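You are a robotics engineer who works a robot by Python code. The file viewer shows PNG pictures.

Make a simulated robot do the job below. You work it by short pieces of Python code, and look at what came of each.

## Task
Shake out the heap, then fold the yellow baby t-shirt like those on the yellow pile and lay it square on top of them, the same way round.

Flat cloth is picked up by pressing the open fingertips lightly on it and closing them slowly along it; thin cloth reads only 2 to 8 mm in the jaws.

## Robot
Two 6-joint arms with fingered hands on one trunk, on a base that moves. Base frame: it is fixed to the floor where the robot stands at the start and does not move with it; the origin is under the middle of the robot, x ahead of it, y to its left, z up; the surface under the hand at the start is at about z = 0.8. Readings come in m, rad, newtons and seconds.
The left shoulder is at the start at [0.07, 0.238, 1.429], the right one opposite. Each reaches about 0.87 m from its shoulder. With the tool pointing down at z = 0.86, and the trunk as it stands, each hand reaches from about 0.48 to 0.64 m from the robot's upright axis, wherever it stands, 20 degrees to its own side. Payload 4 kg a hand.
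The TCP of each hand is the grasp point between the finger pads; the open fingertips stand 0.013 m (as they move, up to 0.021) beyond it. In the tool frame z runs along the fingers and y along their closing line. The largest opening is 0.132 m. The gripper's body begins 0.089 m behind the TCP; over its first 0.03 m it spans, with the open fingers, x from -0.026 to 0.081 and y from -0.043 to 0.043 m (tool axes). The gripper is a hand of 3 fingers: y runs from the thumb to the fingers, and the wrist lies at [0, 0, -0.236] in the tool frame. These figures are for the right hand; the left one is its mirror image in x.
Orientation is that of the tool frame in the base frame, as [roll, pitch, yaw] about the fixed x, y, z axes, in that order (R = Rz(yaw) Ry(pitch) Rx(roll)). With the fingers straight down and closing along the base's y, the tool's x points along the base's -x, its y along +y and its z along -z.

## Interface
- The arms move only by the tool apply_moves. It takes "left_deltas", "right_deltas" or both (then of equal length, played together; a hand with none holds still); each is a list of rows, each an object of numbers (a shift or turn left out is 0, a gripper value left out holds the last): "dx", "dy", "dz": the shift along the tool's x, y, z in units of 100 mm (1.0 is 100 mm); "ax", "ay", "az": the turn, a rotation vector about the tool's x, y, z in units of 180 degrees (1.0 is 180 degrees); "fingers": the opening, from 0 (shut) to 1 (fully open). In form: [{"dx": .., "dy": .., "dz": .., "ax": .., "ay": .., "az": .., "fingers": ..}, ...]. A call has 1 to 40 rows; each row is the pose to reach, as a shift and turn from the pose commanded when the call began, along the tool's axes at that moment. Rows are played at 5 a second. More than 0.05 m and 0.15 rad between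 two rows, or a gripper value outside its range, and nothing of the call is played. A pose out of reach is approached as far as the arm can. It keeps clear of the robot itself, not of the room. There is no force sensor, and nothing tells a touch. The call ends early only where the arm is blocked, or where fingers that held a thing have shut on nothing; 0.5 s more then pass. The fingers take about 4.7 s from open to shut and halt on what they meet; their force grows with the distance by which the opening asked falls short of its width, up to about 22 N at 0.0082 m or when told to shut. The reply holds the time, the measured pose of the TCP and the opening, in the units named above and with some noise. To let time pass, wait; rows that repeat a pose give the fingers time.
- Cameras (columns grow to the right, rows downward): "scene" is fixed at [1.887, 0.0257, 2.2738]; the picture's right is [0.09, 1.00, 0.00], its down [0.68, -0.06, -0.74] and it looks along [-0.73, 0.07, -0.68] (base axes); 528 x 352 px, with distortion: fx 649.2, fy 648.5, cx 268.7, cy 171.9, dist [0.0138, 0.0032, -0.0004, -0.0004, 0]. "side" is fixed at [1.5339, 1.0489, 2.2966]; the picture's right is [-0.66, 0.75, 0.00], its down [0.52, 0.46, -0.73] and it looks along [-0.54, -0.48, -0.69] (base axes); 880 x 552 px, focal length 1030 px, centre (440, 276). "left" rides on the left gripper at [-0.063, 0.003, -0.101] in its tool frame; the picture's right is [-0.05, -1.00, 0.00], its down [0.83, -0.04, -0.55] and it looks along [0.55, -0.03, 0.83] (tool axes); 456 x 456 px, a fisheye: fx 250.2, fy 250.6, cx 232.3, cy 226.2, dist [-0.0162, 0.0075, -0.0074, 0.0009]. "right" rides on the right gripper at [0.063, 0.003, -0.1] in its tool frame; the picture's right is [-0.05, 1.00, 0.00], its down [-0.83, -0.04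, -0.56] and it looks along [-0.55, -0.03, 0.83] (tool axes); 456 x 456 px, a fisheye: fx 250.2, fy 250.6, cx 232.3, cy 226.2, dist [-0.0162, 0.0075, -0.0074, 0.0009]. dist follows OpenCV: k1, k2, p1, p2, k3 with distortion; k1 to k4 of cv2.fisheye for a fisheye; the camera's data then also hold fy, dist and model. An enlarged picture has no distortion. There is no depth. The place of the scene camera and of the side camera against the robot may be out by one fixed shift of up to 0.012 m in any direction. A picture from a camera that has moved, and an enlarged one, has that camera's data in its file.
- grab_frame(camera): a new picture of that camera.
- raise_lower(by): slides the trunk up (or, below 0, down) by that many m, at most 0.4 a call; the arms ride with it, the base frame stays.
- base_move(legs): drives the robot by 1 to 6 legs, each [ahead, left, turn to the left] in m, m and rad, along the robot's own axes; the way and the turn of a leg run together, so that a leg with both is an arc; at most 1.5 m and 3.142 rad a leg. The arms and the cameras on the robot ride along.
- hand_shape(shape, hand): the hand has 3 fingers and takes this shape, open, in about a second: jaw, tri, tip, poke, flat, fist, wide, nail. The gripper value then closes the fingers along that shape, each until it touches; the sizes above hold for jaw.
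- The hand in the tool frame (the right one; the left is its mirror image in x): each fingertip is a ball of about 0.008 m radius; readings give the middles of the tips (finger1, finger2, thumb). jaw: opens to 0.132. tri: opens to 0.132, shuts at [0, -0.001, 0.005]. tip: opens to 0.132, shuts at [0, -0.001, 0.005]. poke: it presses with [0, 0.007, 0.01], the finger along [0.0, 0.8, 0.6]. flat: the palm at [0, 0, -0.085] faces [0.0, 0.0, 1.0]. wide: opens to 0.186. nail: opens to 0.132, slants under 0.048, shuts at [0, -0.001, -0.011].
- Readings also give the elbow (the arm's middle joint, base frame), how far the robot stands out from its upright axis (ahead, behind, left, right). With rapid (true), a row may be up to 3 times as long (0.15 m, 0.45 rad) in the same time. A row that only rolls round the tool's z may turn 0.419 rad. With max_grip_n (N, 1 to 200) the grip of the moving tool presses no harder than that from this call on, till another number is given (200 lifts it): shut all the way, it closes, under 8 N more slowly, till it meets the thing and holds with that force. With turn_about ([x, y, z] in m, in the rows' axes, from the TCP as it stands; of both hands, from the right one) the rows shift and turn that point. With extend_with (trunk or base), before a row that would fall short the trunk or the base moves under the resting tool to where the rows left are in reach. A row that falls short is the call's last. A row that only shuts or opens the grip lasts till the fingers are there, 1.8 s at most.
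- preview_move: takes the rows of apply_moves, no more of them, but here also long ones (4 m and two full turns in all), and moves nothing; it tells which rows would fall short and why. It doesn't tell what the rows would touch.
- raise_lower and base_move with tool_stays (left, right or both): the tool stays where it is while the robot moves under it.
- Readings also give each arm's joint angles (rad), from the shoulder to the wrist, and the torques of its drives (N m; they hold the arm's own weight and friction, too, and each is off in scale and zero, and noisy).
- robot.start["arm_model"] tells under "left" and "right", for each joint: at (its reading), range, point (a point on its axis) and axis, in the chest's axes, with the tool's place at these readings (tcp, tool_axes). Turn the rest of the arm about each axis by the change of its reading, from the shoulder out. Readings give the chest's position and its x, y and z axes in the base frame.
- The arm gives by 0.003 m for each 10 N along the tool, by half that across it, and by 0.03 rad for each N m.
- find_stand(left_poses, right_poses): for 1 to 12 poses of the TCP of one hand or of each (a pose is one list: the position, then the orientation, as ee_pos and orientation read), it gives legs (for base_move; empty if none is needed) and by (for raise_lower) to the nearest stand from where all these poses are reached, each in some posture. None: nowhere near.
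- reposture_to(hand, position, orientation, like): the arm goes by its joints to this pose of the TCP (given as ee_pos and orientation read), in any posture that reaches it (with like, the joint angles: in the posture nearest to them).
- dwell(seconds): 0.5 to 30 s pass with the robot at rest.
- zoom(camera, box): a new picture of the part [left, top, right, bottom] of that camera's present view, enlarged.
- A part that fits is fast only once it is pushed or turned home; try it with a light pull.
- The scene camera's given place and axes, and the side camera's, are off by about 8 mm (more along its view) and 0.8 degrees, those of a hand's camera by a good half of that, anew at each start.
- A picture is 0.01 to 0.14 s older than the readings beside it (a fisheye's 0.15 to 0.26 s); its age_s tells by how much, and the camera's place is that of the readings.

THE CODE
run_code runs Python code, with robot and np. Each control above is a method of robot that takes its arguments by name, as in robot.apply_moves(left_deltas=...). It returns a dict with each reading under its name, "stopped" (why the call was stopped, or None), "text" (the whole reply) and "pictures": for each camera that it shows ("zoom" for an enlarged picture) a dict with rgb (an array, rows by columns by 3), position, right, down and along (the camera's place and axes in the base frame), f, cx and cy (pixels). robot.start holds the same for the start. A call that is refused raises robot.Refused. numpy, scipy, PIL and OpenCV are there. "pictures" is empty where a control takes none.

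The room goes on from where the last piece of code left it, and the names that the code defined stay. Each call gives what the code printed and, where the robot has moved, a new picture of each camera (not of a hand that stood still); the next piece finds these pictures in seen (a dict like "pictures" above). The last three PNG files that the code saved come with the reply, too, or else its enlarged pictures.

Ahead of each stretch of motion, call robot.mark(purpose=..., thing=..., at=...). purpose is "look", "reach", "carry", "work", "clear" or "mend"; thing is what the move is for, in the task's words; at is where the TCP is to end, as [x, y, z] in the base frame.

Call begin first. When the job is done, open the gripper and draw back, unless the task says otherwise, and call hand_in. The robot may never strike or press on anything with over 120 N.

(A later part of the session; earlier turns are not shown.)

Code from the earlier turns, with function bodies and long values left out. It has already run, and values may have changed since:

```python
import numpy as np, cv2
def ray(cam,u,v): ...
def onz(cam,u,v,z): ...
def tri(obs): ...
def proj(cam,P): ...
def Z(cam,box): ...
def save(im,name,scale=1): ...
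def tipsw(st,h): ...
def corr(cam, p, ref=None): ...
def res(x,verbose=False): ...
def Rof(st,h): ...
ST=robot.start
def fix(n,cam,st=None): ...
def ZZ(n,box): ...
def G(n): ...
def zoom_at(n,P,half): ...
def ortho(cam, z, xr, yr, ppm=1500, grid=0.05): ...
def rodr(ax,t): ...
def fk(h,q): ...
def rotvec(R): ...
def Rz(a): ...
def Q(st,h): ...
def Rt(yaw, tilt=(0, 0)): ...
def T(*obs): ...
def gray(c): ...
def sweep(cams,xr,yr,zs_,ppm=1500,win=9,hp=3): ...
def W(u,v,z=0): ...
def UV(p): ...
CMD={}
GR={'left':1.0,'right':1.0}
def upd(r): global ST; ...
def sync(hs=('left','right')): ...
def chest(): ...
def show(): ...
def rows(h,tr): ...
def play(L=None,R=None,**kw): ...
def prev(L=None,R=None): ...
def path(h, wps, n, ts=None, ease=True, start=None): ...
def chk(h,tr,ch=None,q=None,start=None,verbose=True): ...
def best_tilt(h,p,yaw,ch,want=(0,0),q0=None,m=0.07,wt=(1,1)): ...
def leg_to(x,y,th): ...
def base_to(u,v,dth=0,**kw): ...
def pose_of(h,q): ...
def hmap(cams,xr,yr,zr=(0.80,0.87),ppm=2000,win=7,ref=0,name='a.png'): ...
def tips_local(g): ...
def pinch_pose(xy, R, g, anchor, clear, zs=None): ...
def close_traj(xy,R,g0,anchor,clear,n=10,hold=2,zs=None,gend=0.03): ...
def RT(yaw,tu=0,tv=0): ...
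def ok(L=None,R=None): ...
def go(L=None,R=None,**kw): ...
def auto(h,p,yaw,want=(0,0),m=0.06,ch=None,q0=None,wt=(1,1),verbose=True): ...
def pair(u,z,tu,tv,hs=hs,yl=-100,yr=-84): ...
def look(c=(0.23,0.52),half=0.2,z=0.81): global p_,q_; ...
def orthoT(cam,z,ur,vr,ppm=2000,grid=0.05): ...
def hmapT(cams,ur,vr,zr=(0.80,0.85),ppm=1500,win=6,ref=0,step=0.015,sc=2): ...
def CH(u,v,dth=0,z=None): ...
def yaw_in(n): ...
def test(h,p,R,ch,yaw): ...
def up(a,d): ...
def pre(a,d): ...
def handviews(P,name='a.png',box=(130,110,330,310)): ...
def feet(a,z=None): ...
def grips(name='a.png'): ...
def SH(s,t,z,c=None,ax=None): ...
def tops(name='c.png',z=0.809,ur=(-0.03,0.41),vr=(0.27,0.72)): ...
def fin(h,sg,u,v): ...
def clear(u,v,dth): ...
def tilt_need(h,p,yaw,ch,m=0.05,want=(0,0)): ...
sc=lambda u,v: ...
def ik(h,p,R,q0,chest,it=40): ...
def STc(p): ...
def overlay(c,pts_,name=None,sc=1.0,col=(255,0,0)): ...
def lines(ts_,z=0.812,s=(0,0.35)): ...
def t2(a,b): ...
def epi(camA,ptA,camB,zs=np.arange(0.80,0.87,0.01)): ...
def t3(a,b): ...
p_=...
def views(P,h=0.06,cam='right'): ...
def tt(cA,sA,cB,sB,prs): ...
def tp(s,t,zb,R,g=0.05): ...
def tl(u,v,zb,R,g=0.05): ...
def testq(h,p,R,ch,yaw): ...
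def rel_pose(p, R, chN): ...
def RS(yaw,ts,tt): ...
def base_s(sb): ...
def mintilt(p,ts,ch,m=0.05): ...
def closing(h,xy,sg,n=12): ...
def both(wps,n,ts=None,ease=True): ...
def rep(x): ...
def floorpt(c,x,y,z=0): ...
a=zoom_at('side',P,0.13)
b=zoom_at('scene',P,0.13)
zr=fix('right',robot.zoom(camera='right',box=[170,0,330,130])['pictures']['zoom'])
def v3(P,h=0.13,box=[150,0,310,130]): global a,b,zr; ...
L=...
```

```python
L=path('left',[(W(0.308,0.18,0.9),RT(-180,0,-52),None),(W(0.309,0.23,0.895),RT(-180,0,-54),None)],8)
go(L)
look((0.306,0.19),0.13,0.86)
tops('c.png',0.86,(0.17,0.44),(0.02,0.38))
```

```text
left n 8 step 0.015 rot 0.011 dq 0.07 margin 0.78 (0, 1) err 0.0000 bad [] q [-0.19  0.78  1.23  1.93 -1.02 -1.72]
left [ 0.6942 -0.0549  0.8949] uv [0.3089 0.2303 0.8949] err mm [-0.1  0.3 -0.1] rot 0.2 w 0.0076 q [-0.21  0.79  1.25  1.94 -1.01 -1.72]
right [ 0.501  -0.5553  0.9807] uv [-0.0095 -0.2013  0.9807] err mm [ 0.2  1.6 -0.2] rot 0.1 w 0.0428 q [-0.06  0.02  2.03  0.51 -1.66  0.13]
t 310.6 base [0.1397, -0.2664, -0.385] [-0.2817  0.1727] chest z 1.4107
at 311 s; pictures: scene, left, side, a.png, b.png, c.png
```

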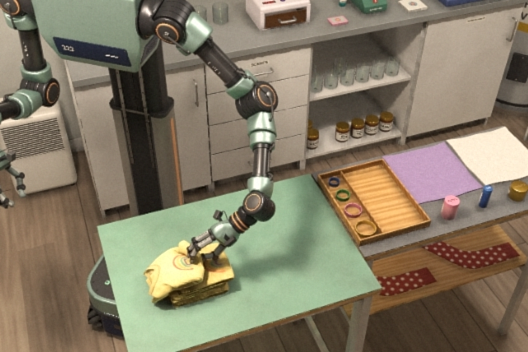

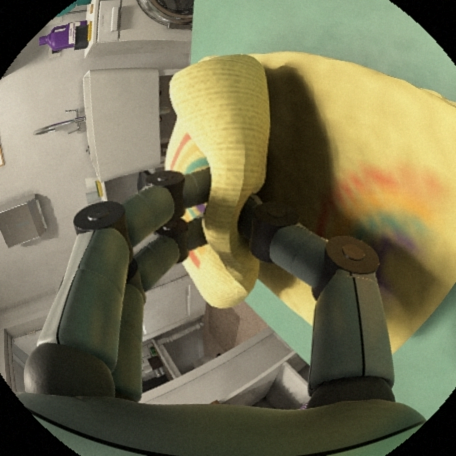

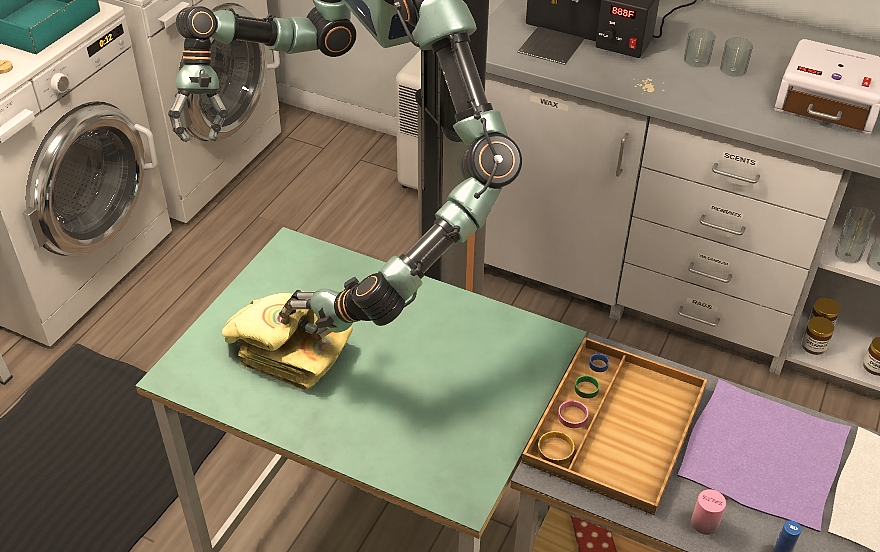

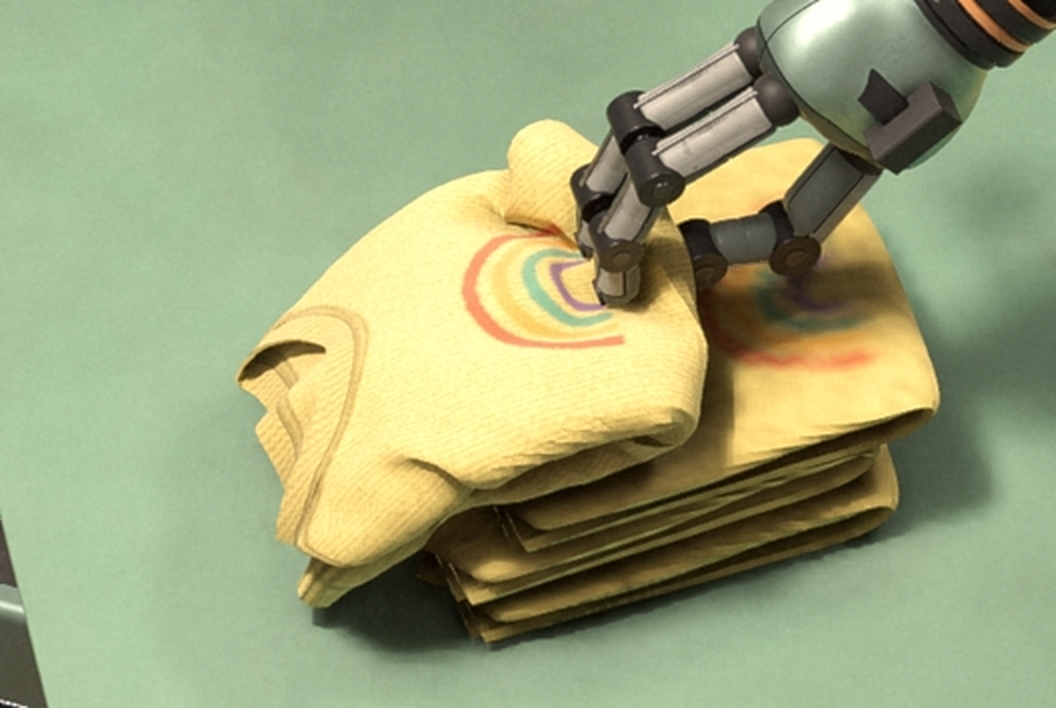

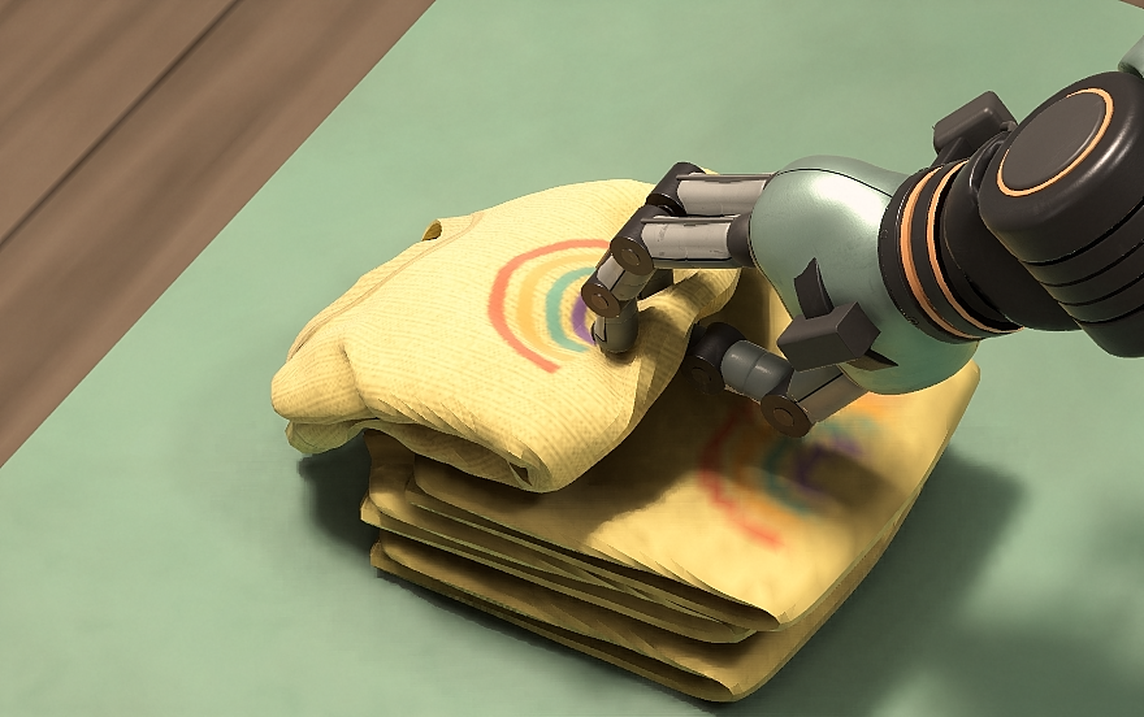

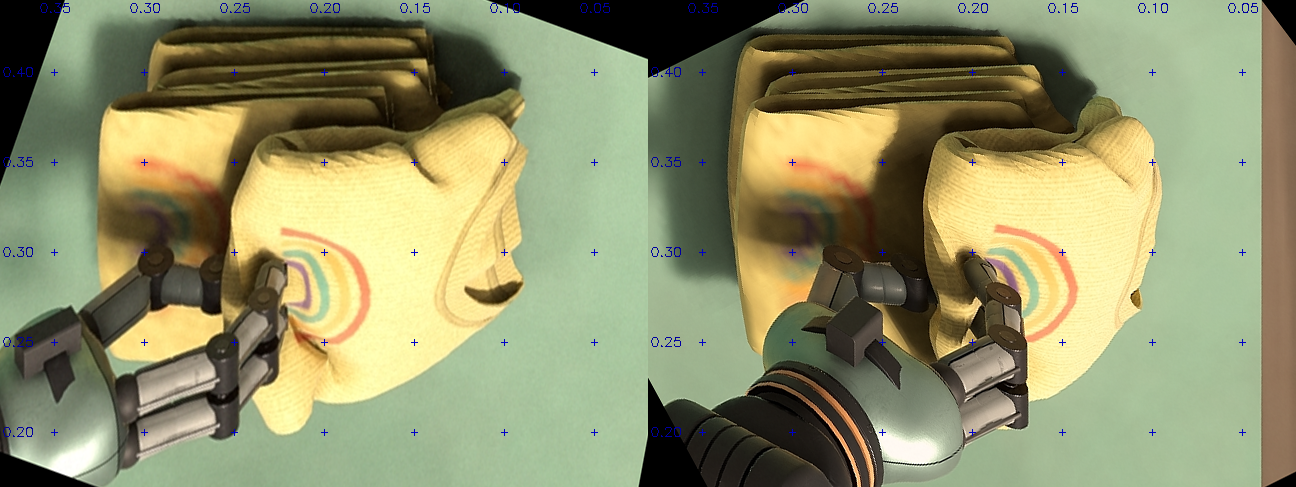

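```python
tt(p_,2,q_,1.3,[((934,410),(780,626)),((797,255),(786,412)),((708,268),(704,372)),((868,358),(775,543)),((893,508),(735,698)),((810,140),(978,362)),((483,640),(374,570)),((468,603),(362,522)),((527,550),(407,500)),((312,607),(305,455)),((237,378),(424,238))]);
pA,qA=p_,q_
a=zoom_at('side',W(0.36,0.24,0.84),0.075);b=zoom_at('scene',W(0.36,0.235,0.84),0.075)
save(a['rgb'],'a.png',1.3);save(b['rgb'],'b.png',2)
c=G('left');save(c['rgb'],'c.png',2)
```

```text
(934, 410) (780, 626) uv [0.379  0.3198 0.8568] st [ 0.329  -0.2051  0.8568] [0.1 0.1]
(797, 255) (786, 412) uv [0.3189 0.2884 0.8895] st [ 0.2652 -0.2282  0.8895] [1.3 1.3]
(708, 268) (704, 372) uv [0.3186 0.2557 0.8946] st [ 0.2606 -0.2606  0.8946] [0.9 0.9]
(868, 358) (775, 543) uv [0.354  0.3032 0.865 ] st [ 0.302  -0.2182  0.865 ] [0.7 0.7]
(893, 508) (735, 698) uv [0.3847 0.3014 0.8156] st [ 0.3321 -0.2242  0.8156] [0. 0.]
(810, 140) (978, 362) uv [0.2386 0.317  0.8544] st [ 0.1894 -0.1891  0.8544] [0. 0.]
(483, 640) (374, 570) uv [0.3835 0.1494 0.8057] st [ 0.3106 -0.3746  0.8057] [0.5 0.5]
(468, 603) (362, 522) uv [0.3816 0.1461 0.827 ] st [ 0.3083 -0.3776  0.827 ] [0. 0.]
(527, 550) (407, 500) uv [0.3824 0.1687 0.8492] st [ 0.3122 -0.3553  0.8492] [0.8 0.8]
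(312, 607) (305, 455) uv [0.3489 0.0958 0.8065] st [ 0.2692 -0.423   0.8065] [0.3 0.3]
(237, 378) (424, 238) uv [0.2599 0.0915 0.8349] st [ 0.1803 -0.4154  0.8349] [0.9 0.9]
at 311 s; pictures: a.png, b.png, c.png
```

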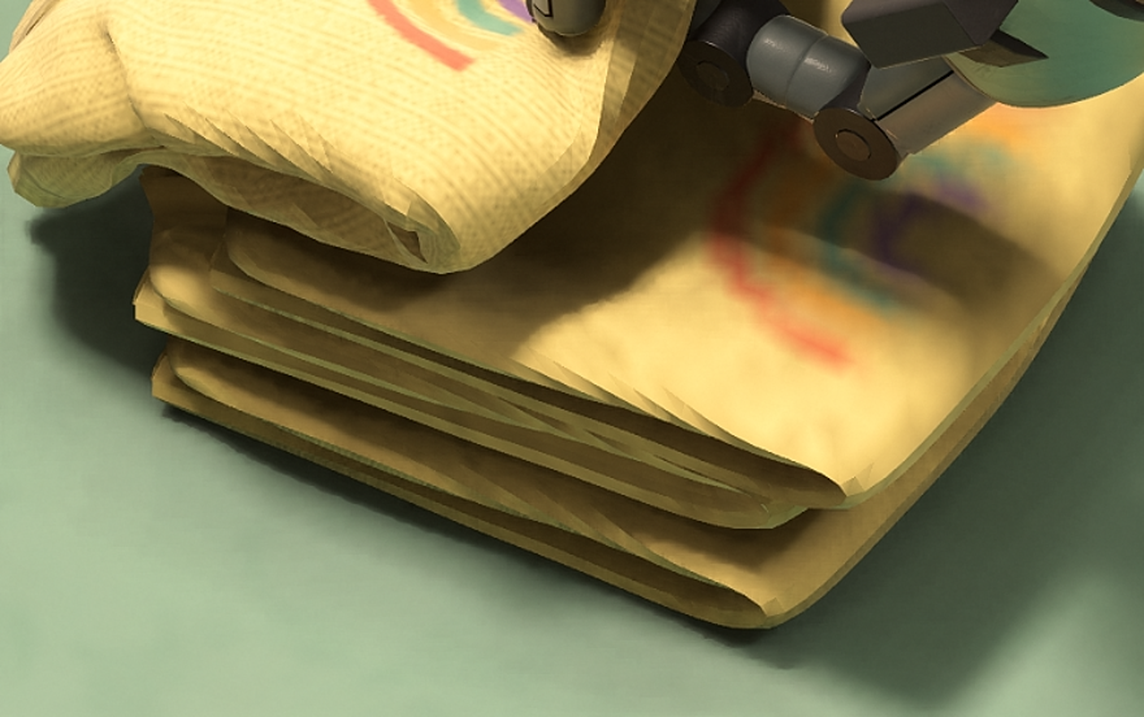

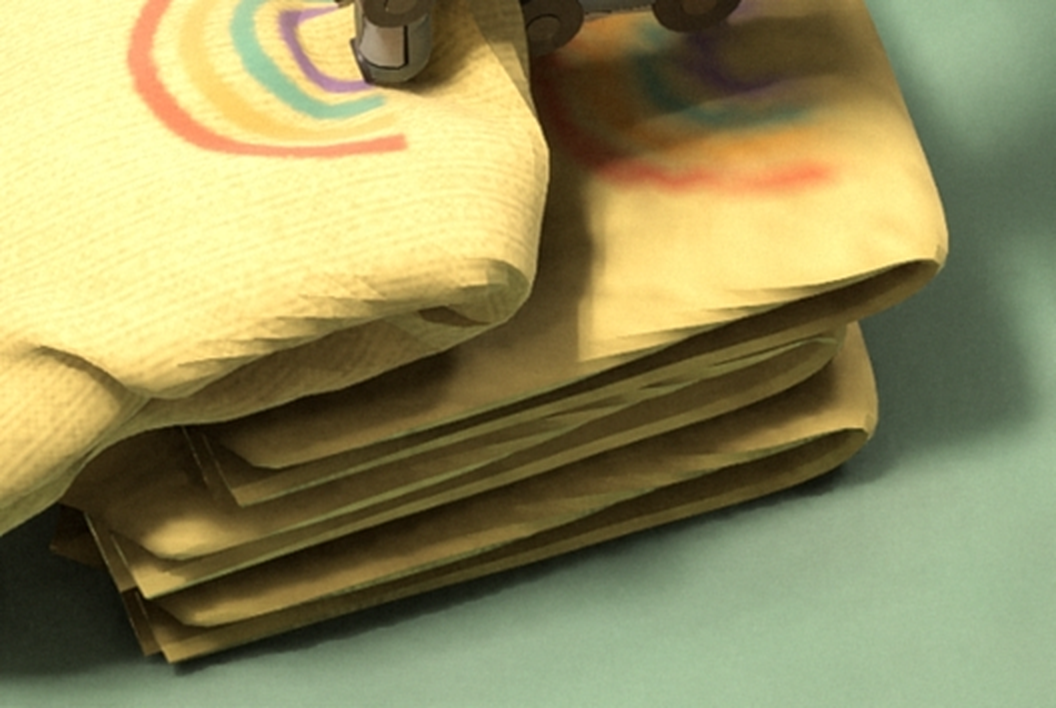

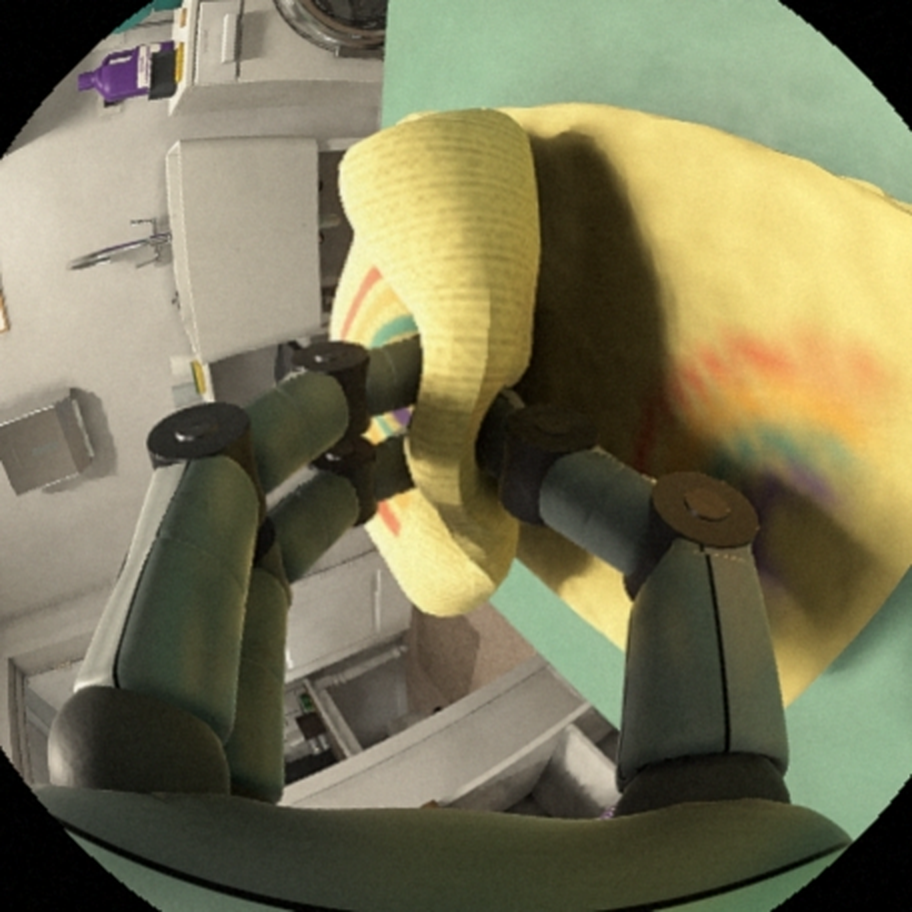

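```python
L=path('left',[(W(0.311,0.255,0.888),RT(-180,0,-55),None)],4)
go(L)
look((0.306,0.19),0.13,0.86)
tops('c.png',0.86,(0.17,0.44),(0.02,0.38))
```

```text
left n 4 step 0.008 rot 0.005 dq 0.04 margin 0.86 (3, 3) err 0.0001 bad [] q [-0.19  0.79  1.14  2.01 -1.07 -1.83]
left [ 0.6895 -0.0302  0.8869] uv [0.3109 0.2554 0.8869] err mm [-0.2  0.4 -1.1] rot 0.4 w 0.0076 q [-0.21  0.8   1.16  2.02 -1.05 -1.82]
right [ 0.5009 -0.5553  0.9807] uv [-0.0096 -0.2013  0.9807] err mm [ 0.1  1.6 -0.2] rot 0.1 w 0.0428 q [-0.06  0.02  2.03  0.51 -1.66  0.13]
t 312.2 base [0.1397, -0.2664, -0.385] [-0.2817  0.1727] chest z 1.4107
at 313 s; pictures: scene, left, side, a.png, b.png, c.png
```

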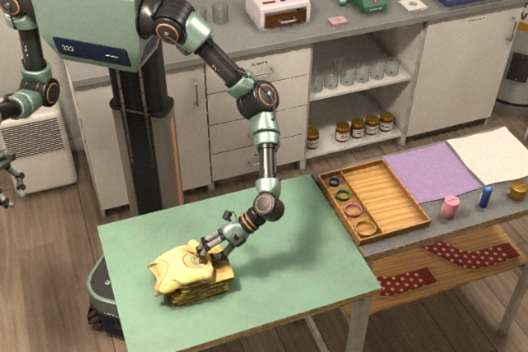

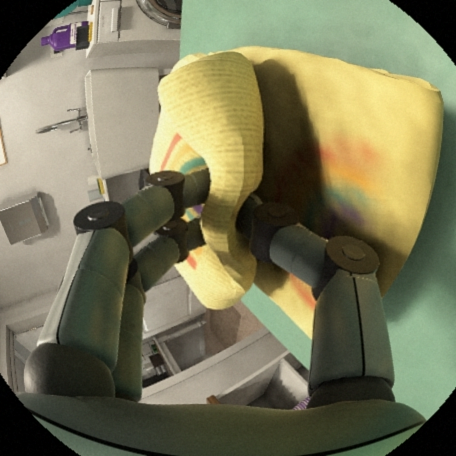

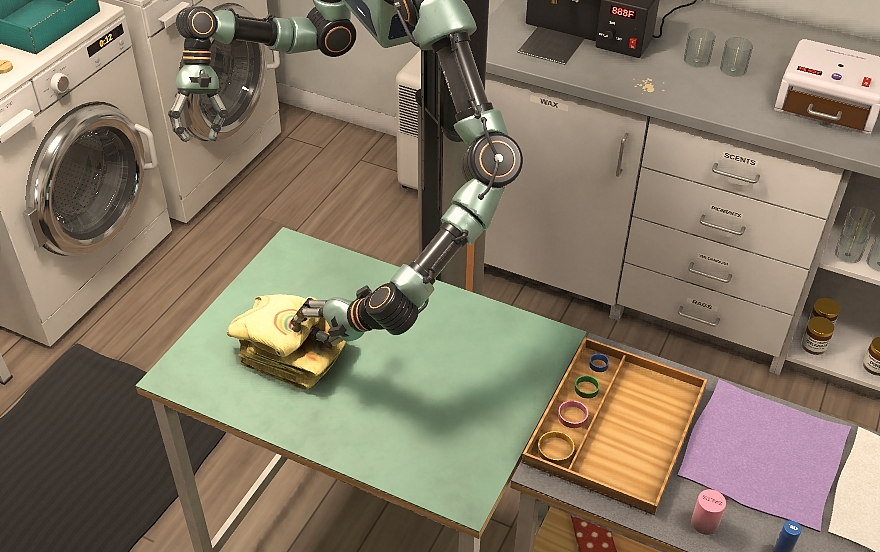

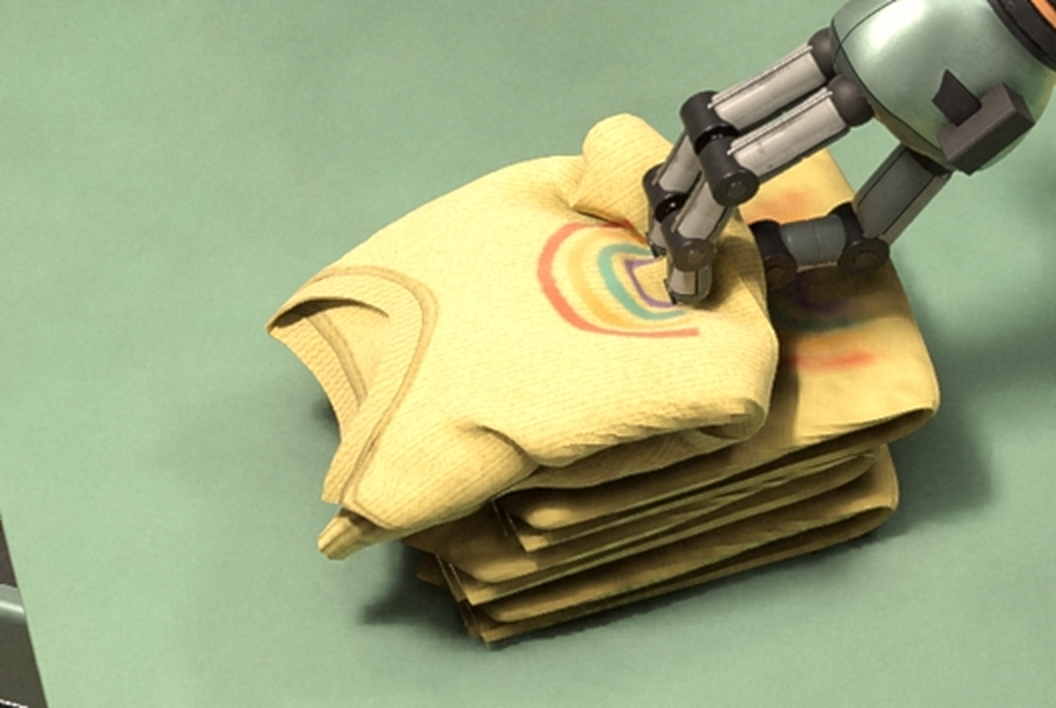

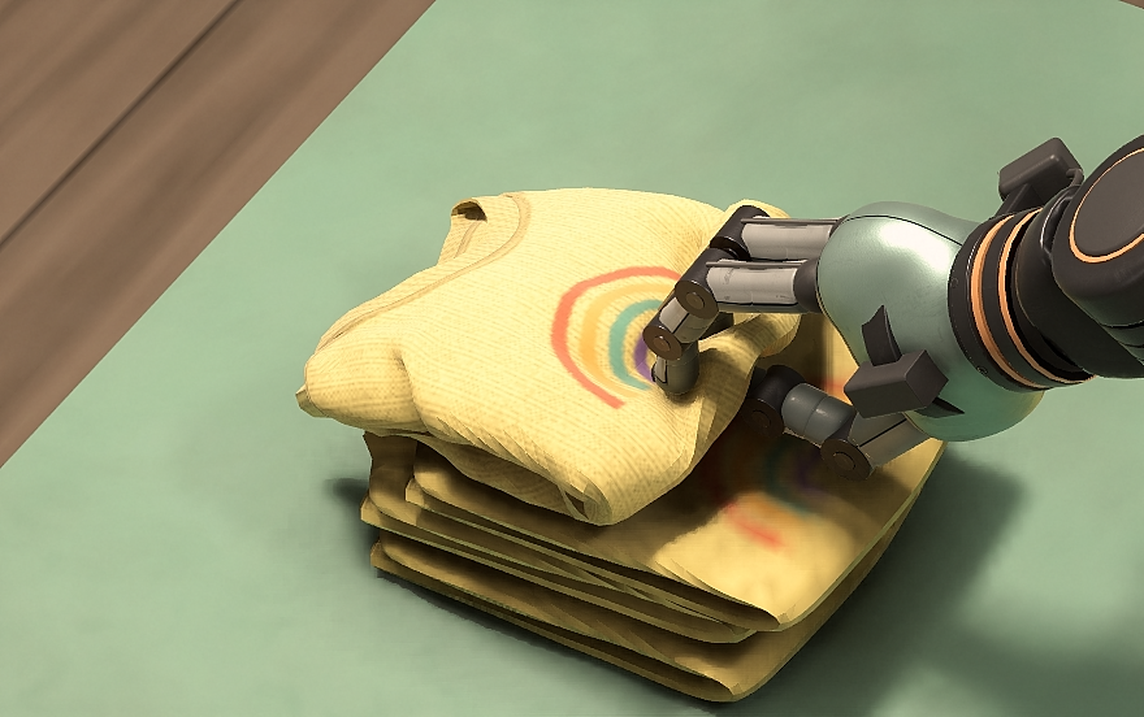

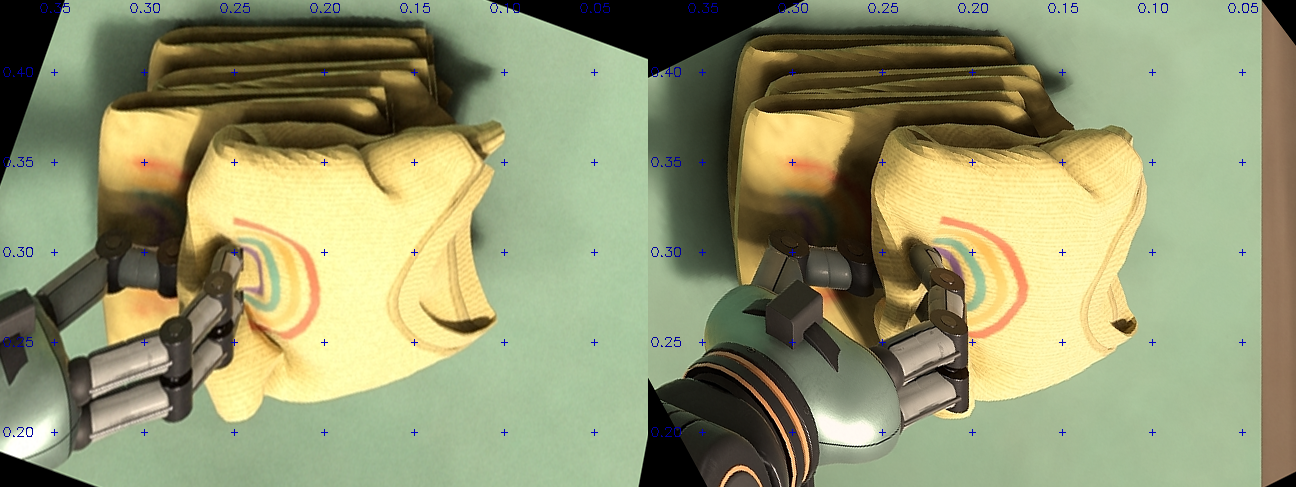

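```python
tt(p_,2,q_,1.3,[((267,328),(453,208)),((322,497),(335,322)),((320,550),(298,400)),((697,332),(619,404)),((765,418),(608,522)),((433,305),(490,258)),((470,427),(398,352)),((625,115),(765,203)),((530,462),(428,428)),((600,484),(470,480)),((934,410),(780,626))]);
```

```text
(267, 328) (453, 208) uv [0.2573 0.1053 0.8544] st [ 0.1796 -0.4013  0.8544] [0.9 0.9]
(322, 497) (335, 322) uv [0.3361 0.1061 0.8594] st [ 0.2579 -0.4112  0.8594] [6.5 6.5]
(320, 550) (298, 400) uv [0.3531 0.1016 0.842 ] st [ 0.2741 -0.4179  0.842 ] [0.1 0.1]
(697, 332) (619, 404) uv [0.3513 0.2424 0.9023] st [ 0.2911 -0.2781  0.9023] [1.4 1.4]
(765, 418) (608, 522) uv [0.3837 0.2571 0.8839] st [ 0.3253 -0.2679  0.8839] [0.3 0.3]
(433, 305) (490, 258) uv [0.3052 0.1593 0.8969] st [ 0.2343 -0.3543  0.8969] [0.2 0.2]
(470, 427) (398, 352) uv [0.3614 0.1578 0.898 ] st [ 0.2898 -0.3633  0.898 ] [1.6 1.6]
(625, 115) (765, 203) uv [0.2558 0.2439 0.9156] st [ 0.1968 -0.2638  0.9156] [1.4 1.4]
(530, 462) (428, 428) uv [0.3719 0.1755 0.8808] st [ 0.3027 -0.3471  0.8808] [0.4 0.4]
(600, 484) (470, 480) uv [0.3809 0.1971 0.8717] st [ 0.3144 -0.327   0.8717] [0.8 0.8]
(934, 410) (780, 626) uv [0.379  0.3198 0.8568] st [ 0.329  -0.2051  0.8568] [0.1 0.1]
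at 313 s; pictures: none, as the robot has not moved
```

```python
L=path('left',[(W(0.310,0.28,0.887),RT(-180,0,-56),None),(W(0.309,0.306,0.885),RT(-180,0,-58),None)],7)
go(L)
look((0.306,0.23),0.12,0.87)
tops('c.png',0.875,(0.17,0.44),(0.06,0.40))
```

```text
left n 7 step 0.009 rot 0.012 dq 0.04 margin 0.70 (6, 3) err 0.0002 bad [] q [-0.19  0.82  0.96  2.16 -1.18 -2.01]
left [0.6739 0.0183 0.8842] uv [0.3087 0.3063 0.8842] err mm [-0.4  0.2 -0.8] rot 0.2 w 0.0076 q [-0.22  0.83  0.99  2.18 -1.17 -2.01]
right [ 0.5011 -0.5554  0.9806] uv [-0.0094 -0.2015  0.9806] err mm [ 0.3  1.5 -0.3] rot 0.1 w 0.0428 q [-0.06  0.02  2.03  0.51 -1.66  0.13]
t 314.5 base [0.1397, -0.2664, -0.385] [-0.2817  0.1727] chest z 1.4107
at 315 s; pictures: scene, left, side, a.png, b.png, c.png
```

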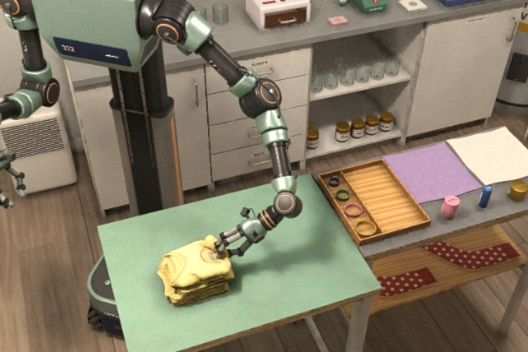

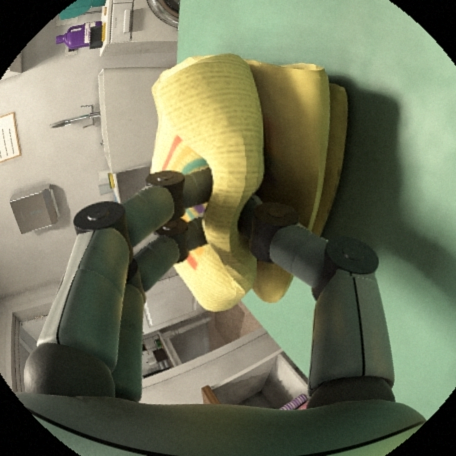

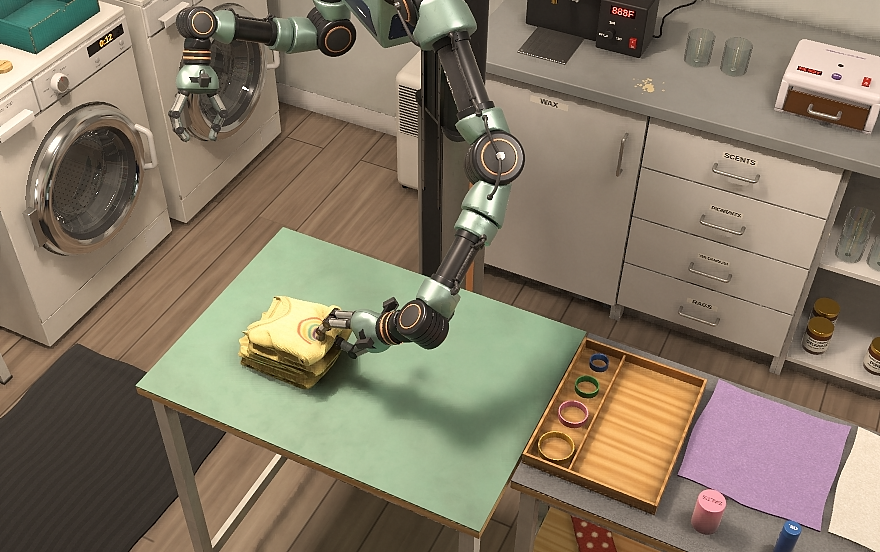

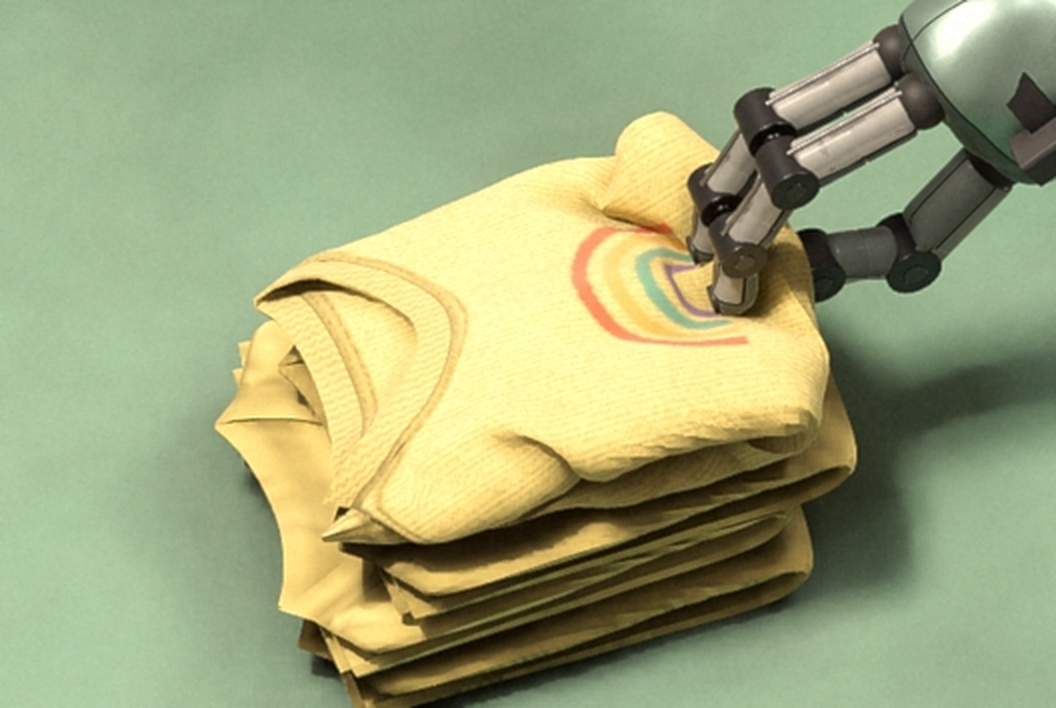

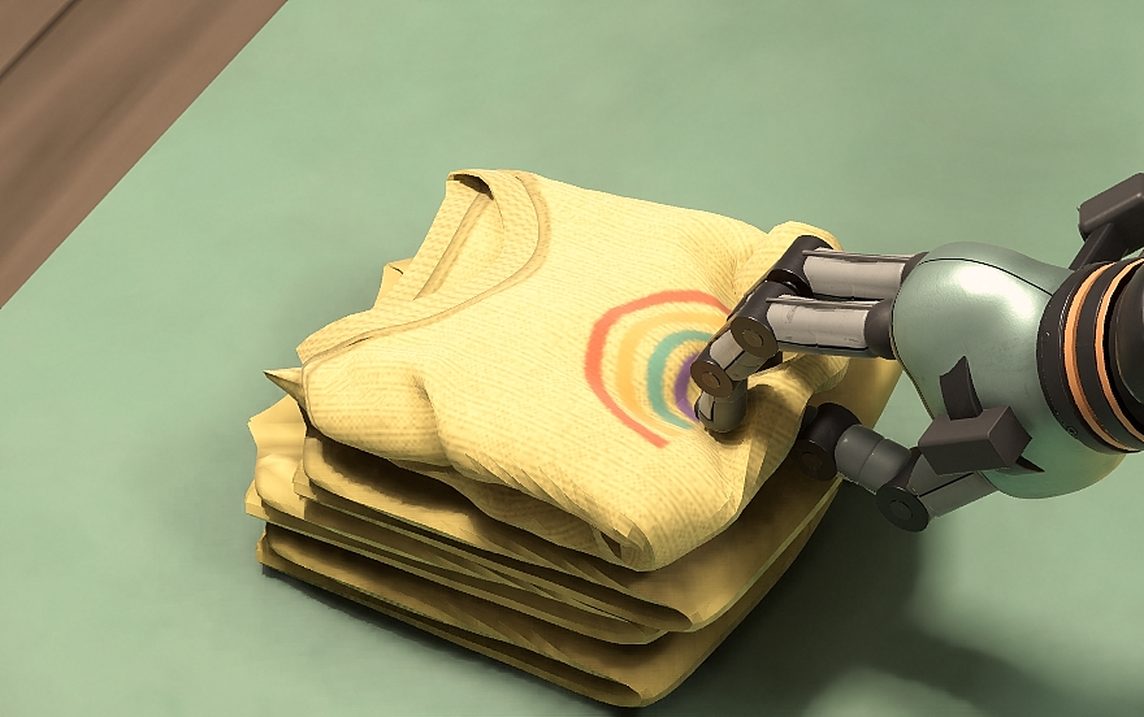

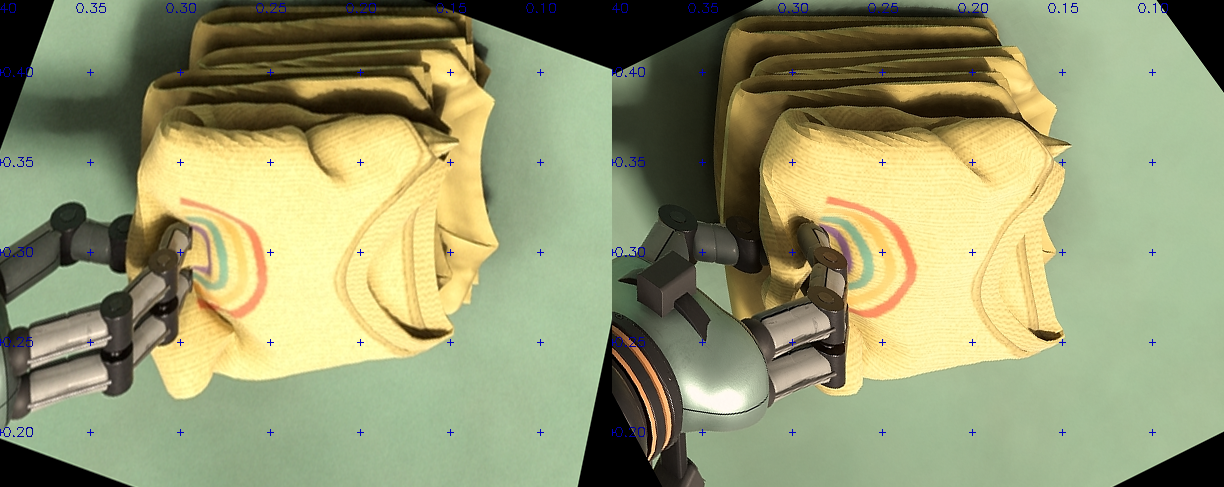

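```python
tt(p_,2,q_,1.3,[((256,302),(449,177)),((325,540),(266,372)),((818,432),(655,568)),((853,468),(692,626)),((660,113),(790,225))]);
R0=CMD['left'][1];p0=CMD['left'][0];yt=R0[:,1]
print(GR, np.round([UV(t) for t in tipsw(ST,'left')],4))
g=0.2
p1=p0+yt*(0.066*g-0.004)
pe=W(0.308,0.352,0.896)
robot.mark(purpose='clear',thing='folded yellow baby t-shirt',at=[float(x) for x in pe])
L=[(p0+yt*0.002,R0,0.10),(p0+yt*0.006,R0,0.15),(p1,R0,g),(p1,R0,g)]
L+=path('left',[(pe,R0,g)],5,start=(p1,R0,g))
go(L)
look((0.306,0.24),0.12,0.87)
tops('c.png',0.875,(0.17,0.44),(0.06,0.40))
```

```text
(256, 302) (449, 177) uv [0.2548 0.1492 0.8738] st [ 0.1831 -0.3575  0.8738] [0.4 0.4]
(325, 540) (266, 372) uv [0.3608 0.1463 0.8745] st [ 0.2877 -0.3747  0.8745] [1.4 1.4]
(818, 432) (655, 568) uv [0.38   0.3089 0.8807] st [ 0.3285 -0.2161  0.8807] [0.2 0.2]
(853, 468) (692, 626) uv [0.3799 0.3203 0.8579] st [ 0.33   -0.2048  0.8579] [0.2 0.2]
(660, 113) (790, 225) uv [0.2622 0.2921 0.9215] st [ 0.2095 -0.2169  0.9215] [0. 0.]
{'left': np.float64(0.0), 'right': np.float64(0.33)} [[0.2964 0.298  0.8904]
 [0.3212 0.2992 0.8886]
 [0.3086 0.3089 0.8774]]
left n 9 step 0.013 rot 0.000 dq 0.03 margin 0.60 (8, 3) err 0.0001 bad [] q [-0.24  0.89  0.89  2.26 -1.25 -2.09]
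left [0.6608 0.0625 0.8951] uv [0.3077 0.3524 0.8951] err mm [-0.4  0.3 -0.9] rot 0.3 w 0.0268 q [-0.26  0.9   0.92  2.28 -1.24 -2.09]
right [ 0.501  -0.5553  0.9807] uv [-0.0095 -0.2013  0.9807] err mm [ 0.2  1.6 -0.2] rot 0.1 w 0.0428 q [-0.06  0.03  2.03  0.51 -1.66  0.13]
t 316.8 base [0.1397, -0.2664, -0.385] [-0.2817  0.1727] chest z 1.4107
at 317 s; pictures: scene, left, side, a.png, b.png, c.png
```

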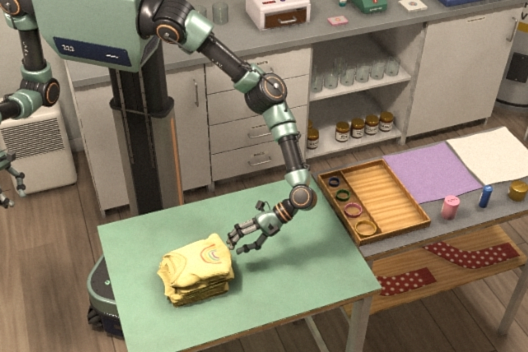

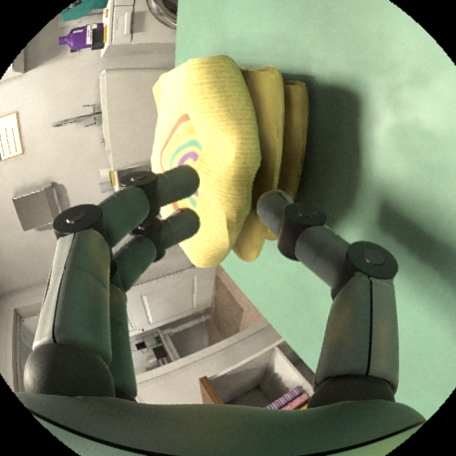

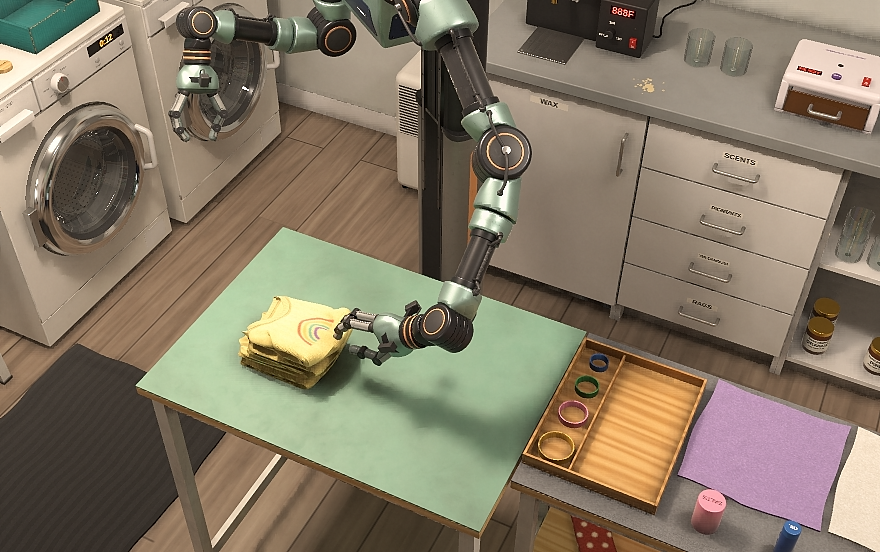

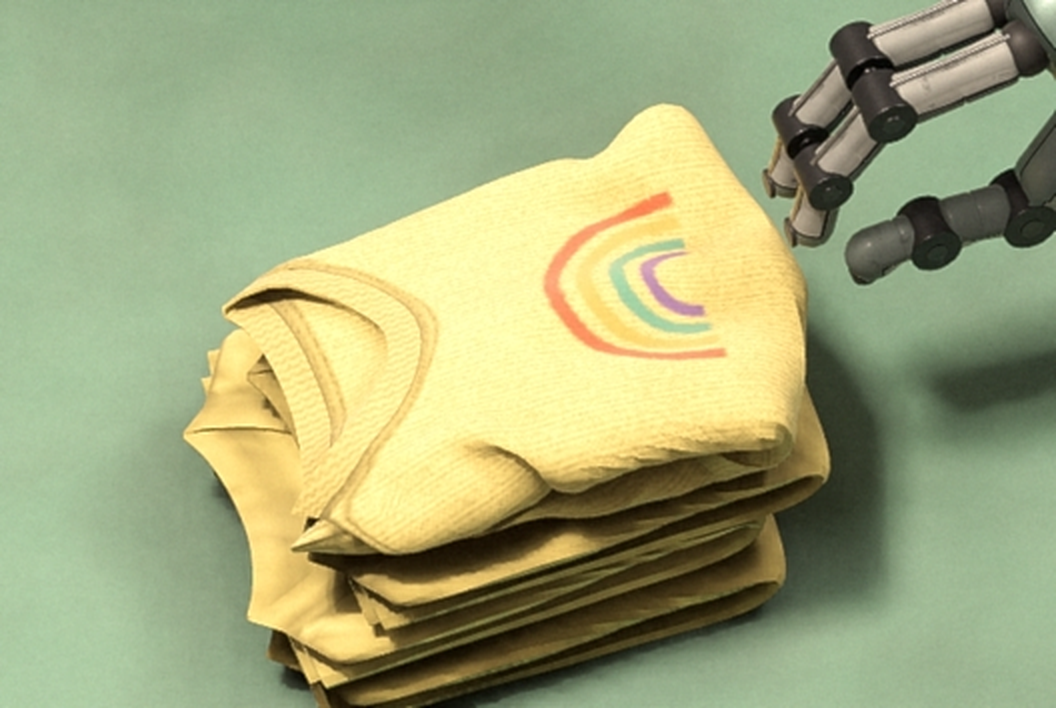

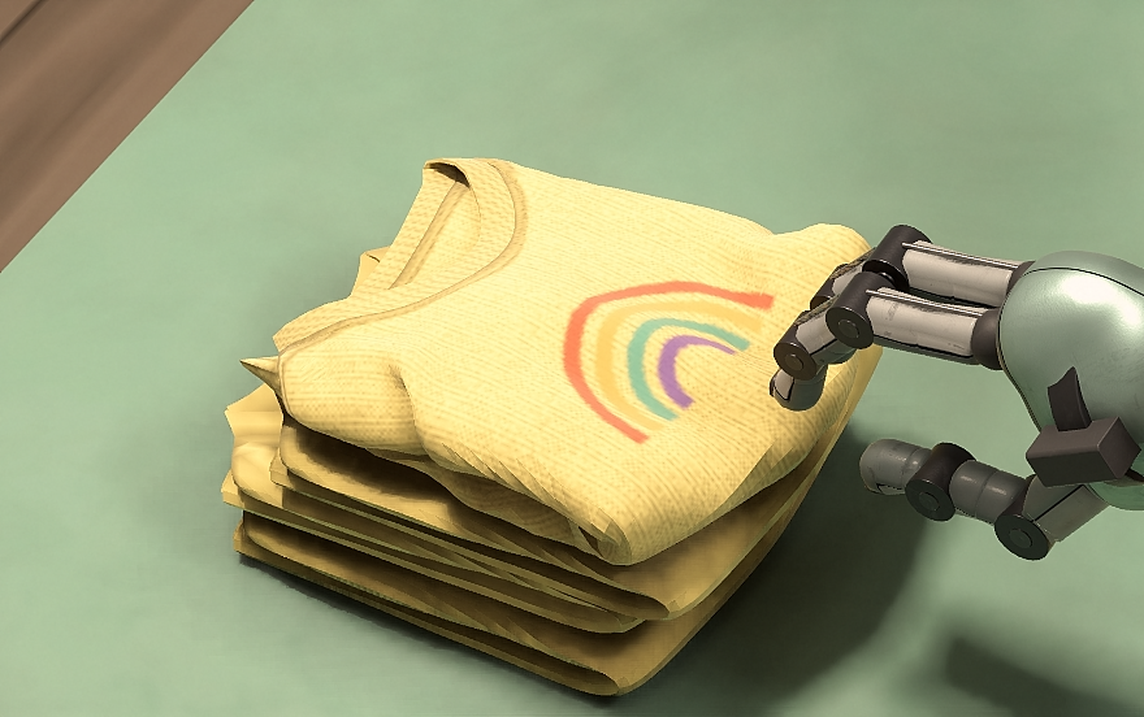

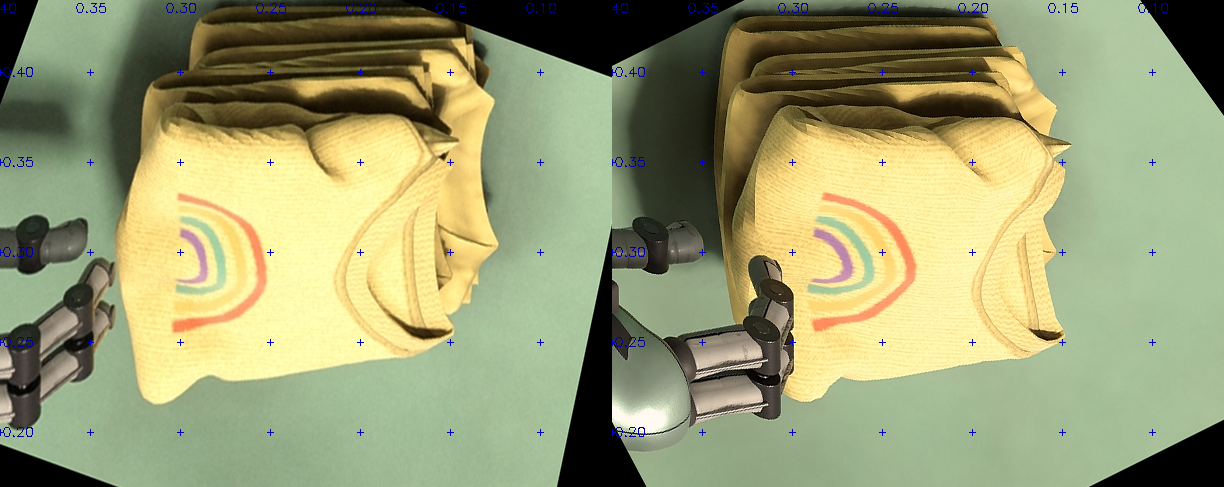

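```python
R0=CMD['left'][1]
def thumb_at(u,v,z,R,g): return W(u,v,z)-R@tips_local(g)[2]
g=0.45
pA_=thumb_at(0.307,0.345,0.857,R0,g);pB_=thumb_at(0.307,0.3145,0.856,R0,g)
robot.mark(purpose='mend',thing='top shirt of the yellow pile',at=[float(x) for x in pB_])
L=path('left',[(pA_,R0,g)],4)+path('left',[(pB_,R0,g)],7,start=(pA_,R0,g))
print(np.round(UV(pA_),3),np.round(UV(pB_),3),[np.round(UV(pB_+R0@t),3) for t in tips_local(g)])
go(L)
print(np.round([UV(t) for t in tipsw(ST,'left')],4))
look((0.306,0.23),0.12,0.87)
tops('c.png',0.875,(0.17,0.44),(0.06,0.40))
```

```text
[0.307 0.328 0.892] [0.307 0.298 0.891] [array([0.319, 0.273, 0.92 ]), array([0.295, 0.273, 0.92 ]), array([0.307, 0.314, 0.856])]
left n 11 step 0.007 rot 0.000 dq 0.03 margin 0.61 (0, 3) err 0.0002 bad [] q [-0.22  0.84  1.03  2.17 -1.15 -1.98]
left [0.6743 0.01   0.8906] uv [0.3069 0.2982 0.8906] err mm [-0.3  0.6 -0.4] rot 0.3 w 0.0596 q [-0.25  0.85  1.05  2.19 -1.13 -1.98]
right [ 0.501  -0.5553  0.9807] uv [-0.0095 -0.2013  0.9807] err mm [ 0.2  1.6 -0.2] rot 0.1 w 0.0428 q [-0.06  0.02  2.03  0.51 -1.66  0.13]
t 319.2 base [0.1397, -0.2663, -0.385] [-0.2817  0.1728] chest z 1.4107
[[0.2948 0.2732 0.9198]
 [0.319  0.2741 0.9198]
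 [0.3068 0.3158 0.8552]]
at 319 s; pictures: scene, left, side, a.png, b.png, c.png
```

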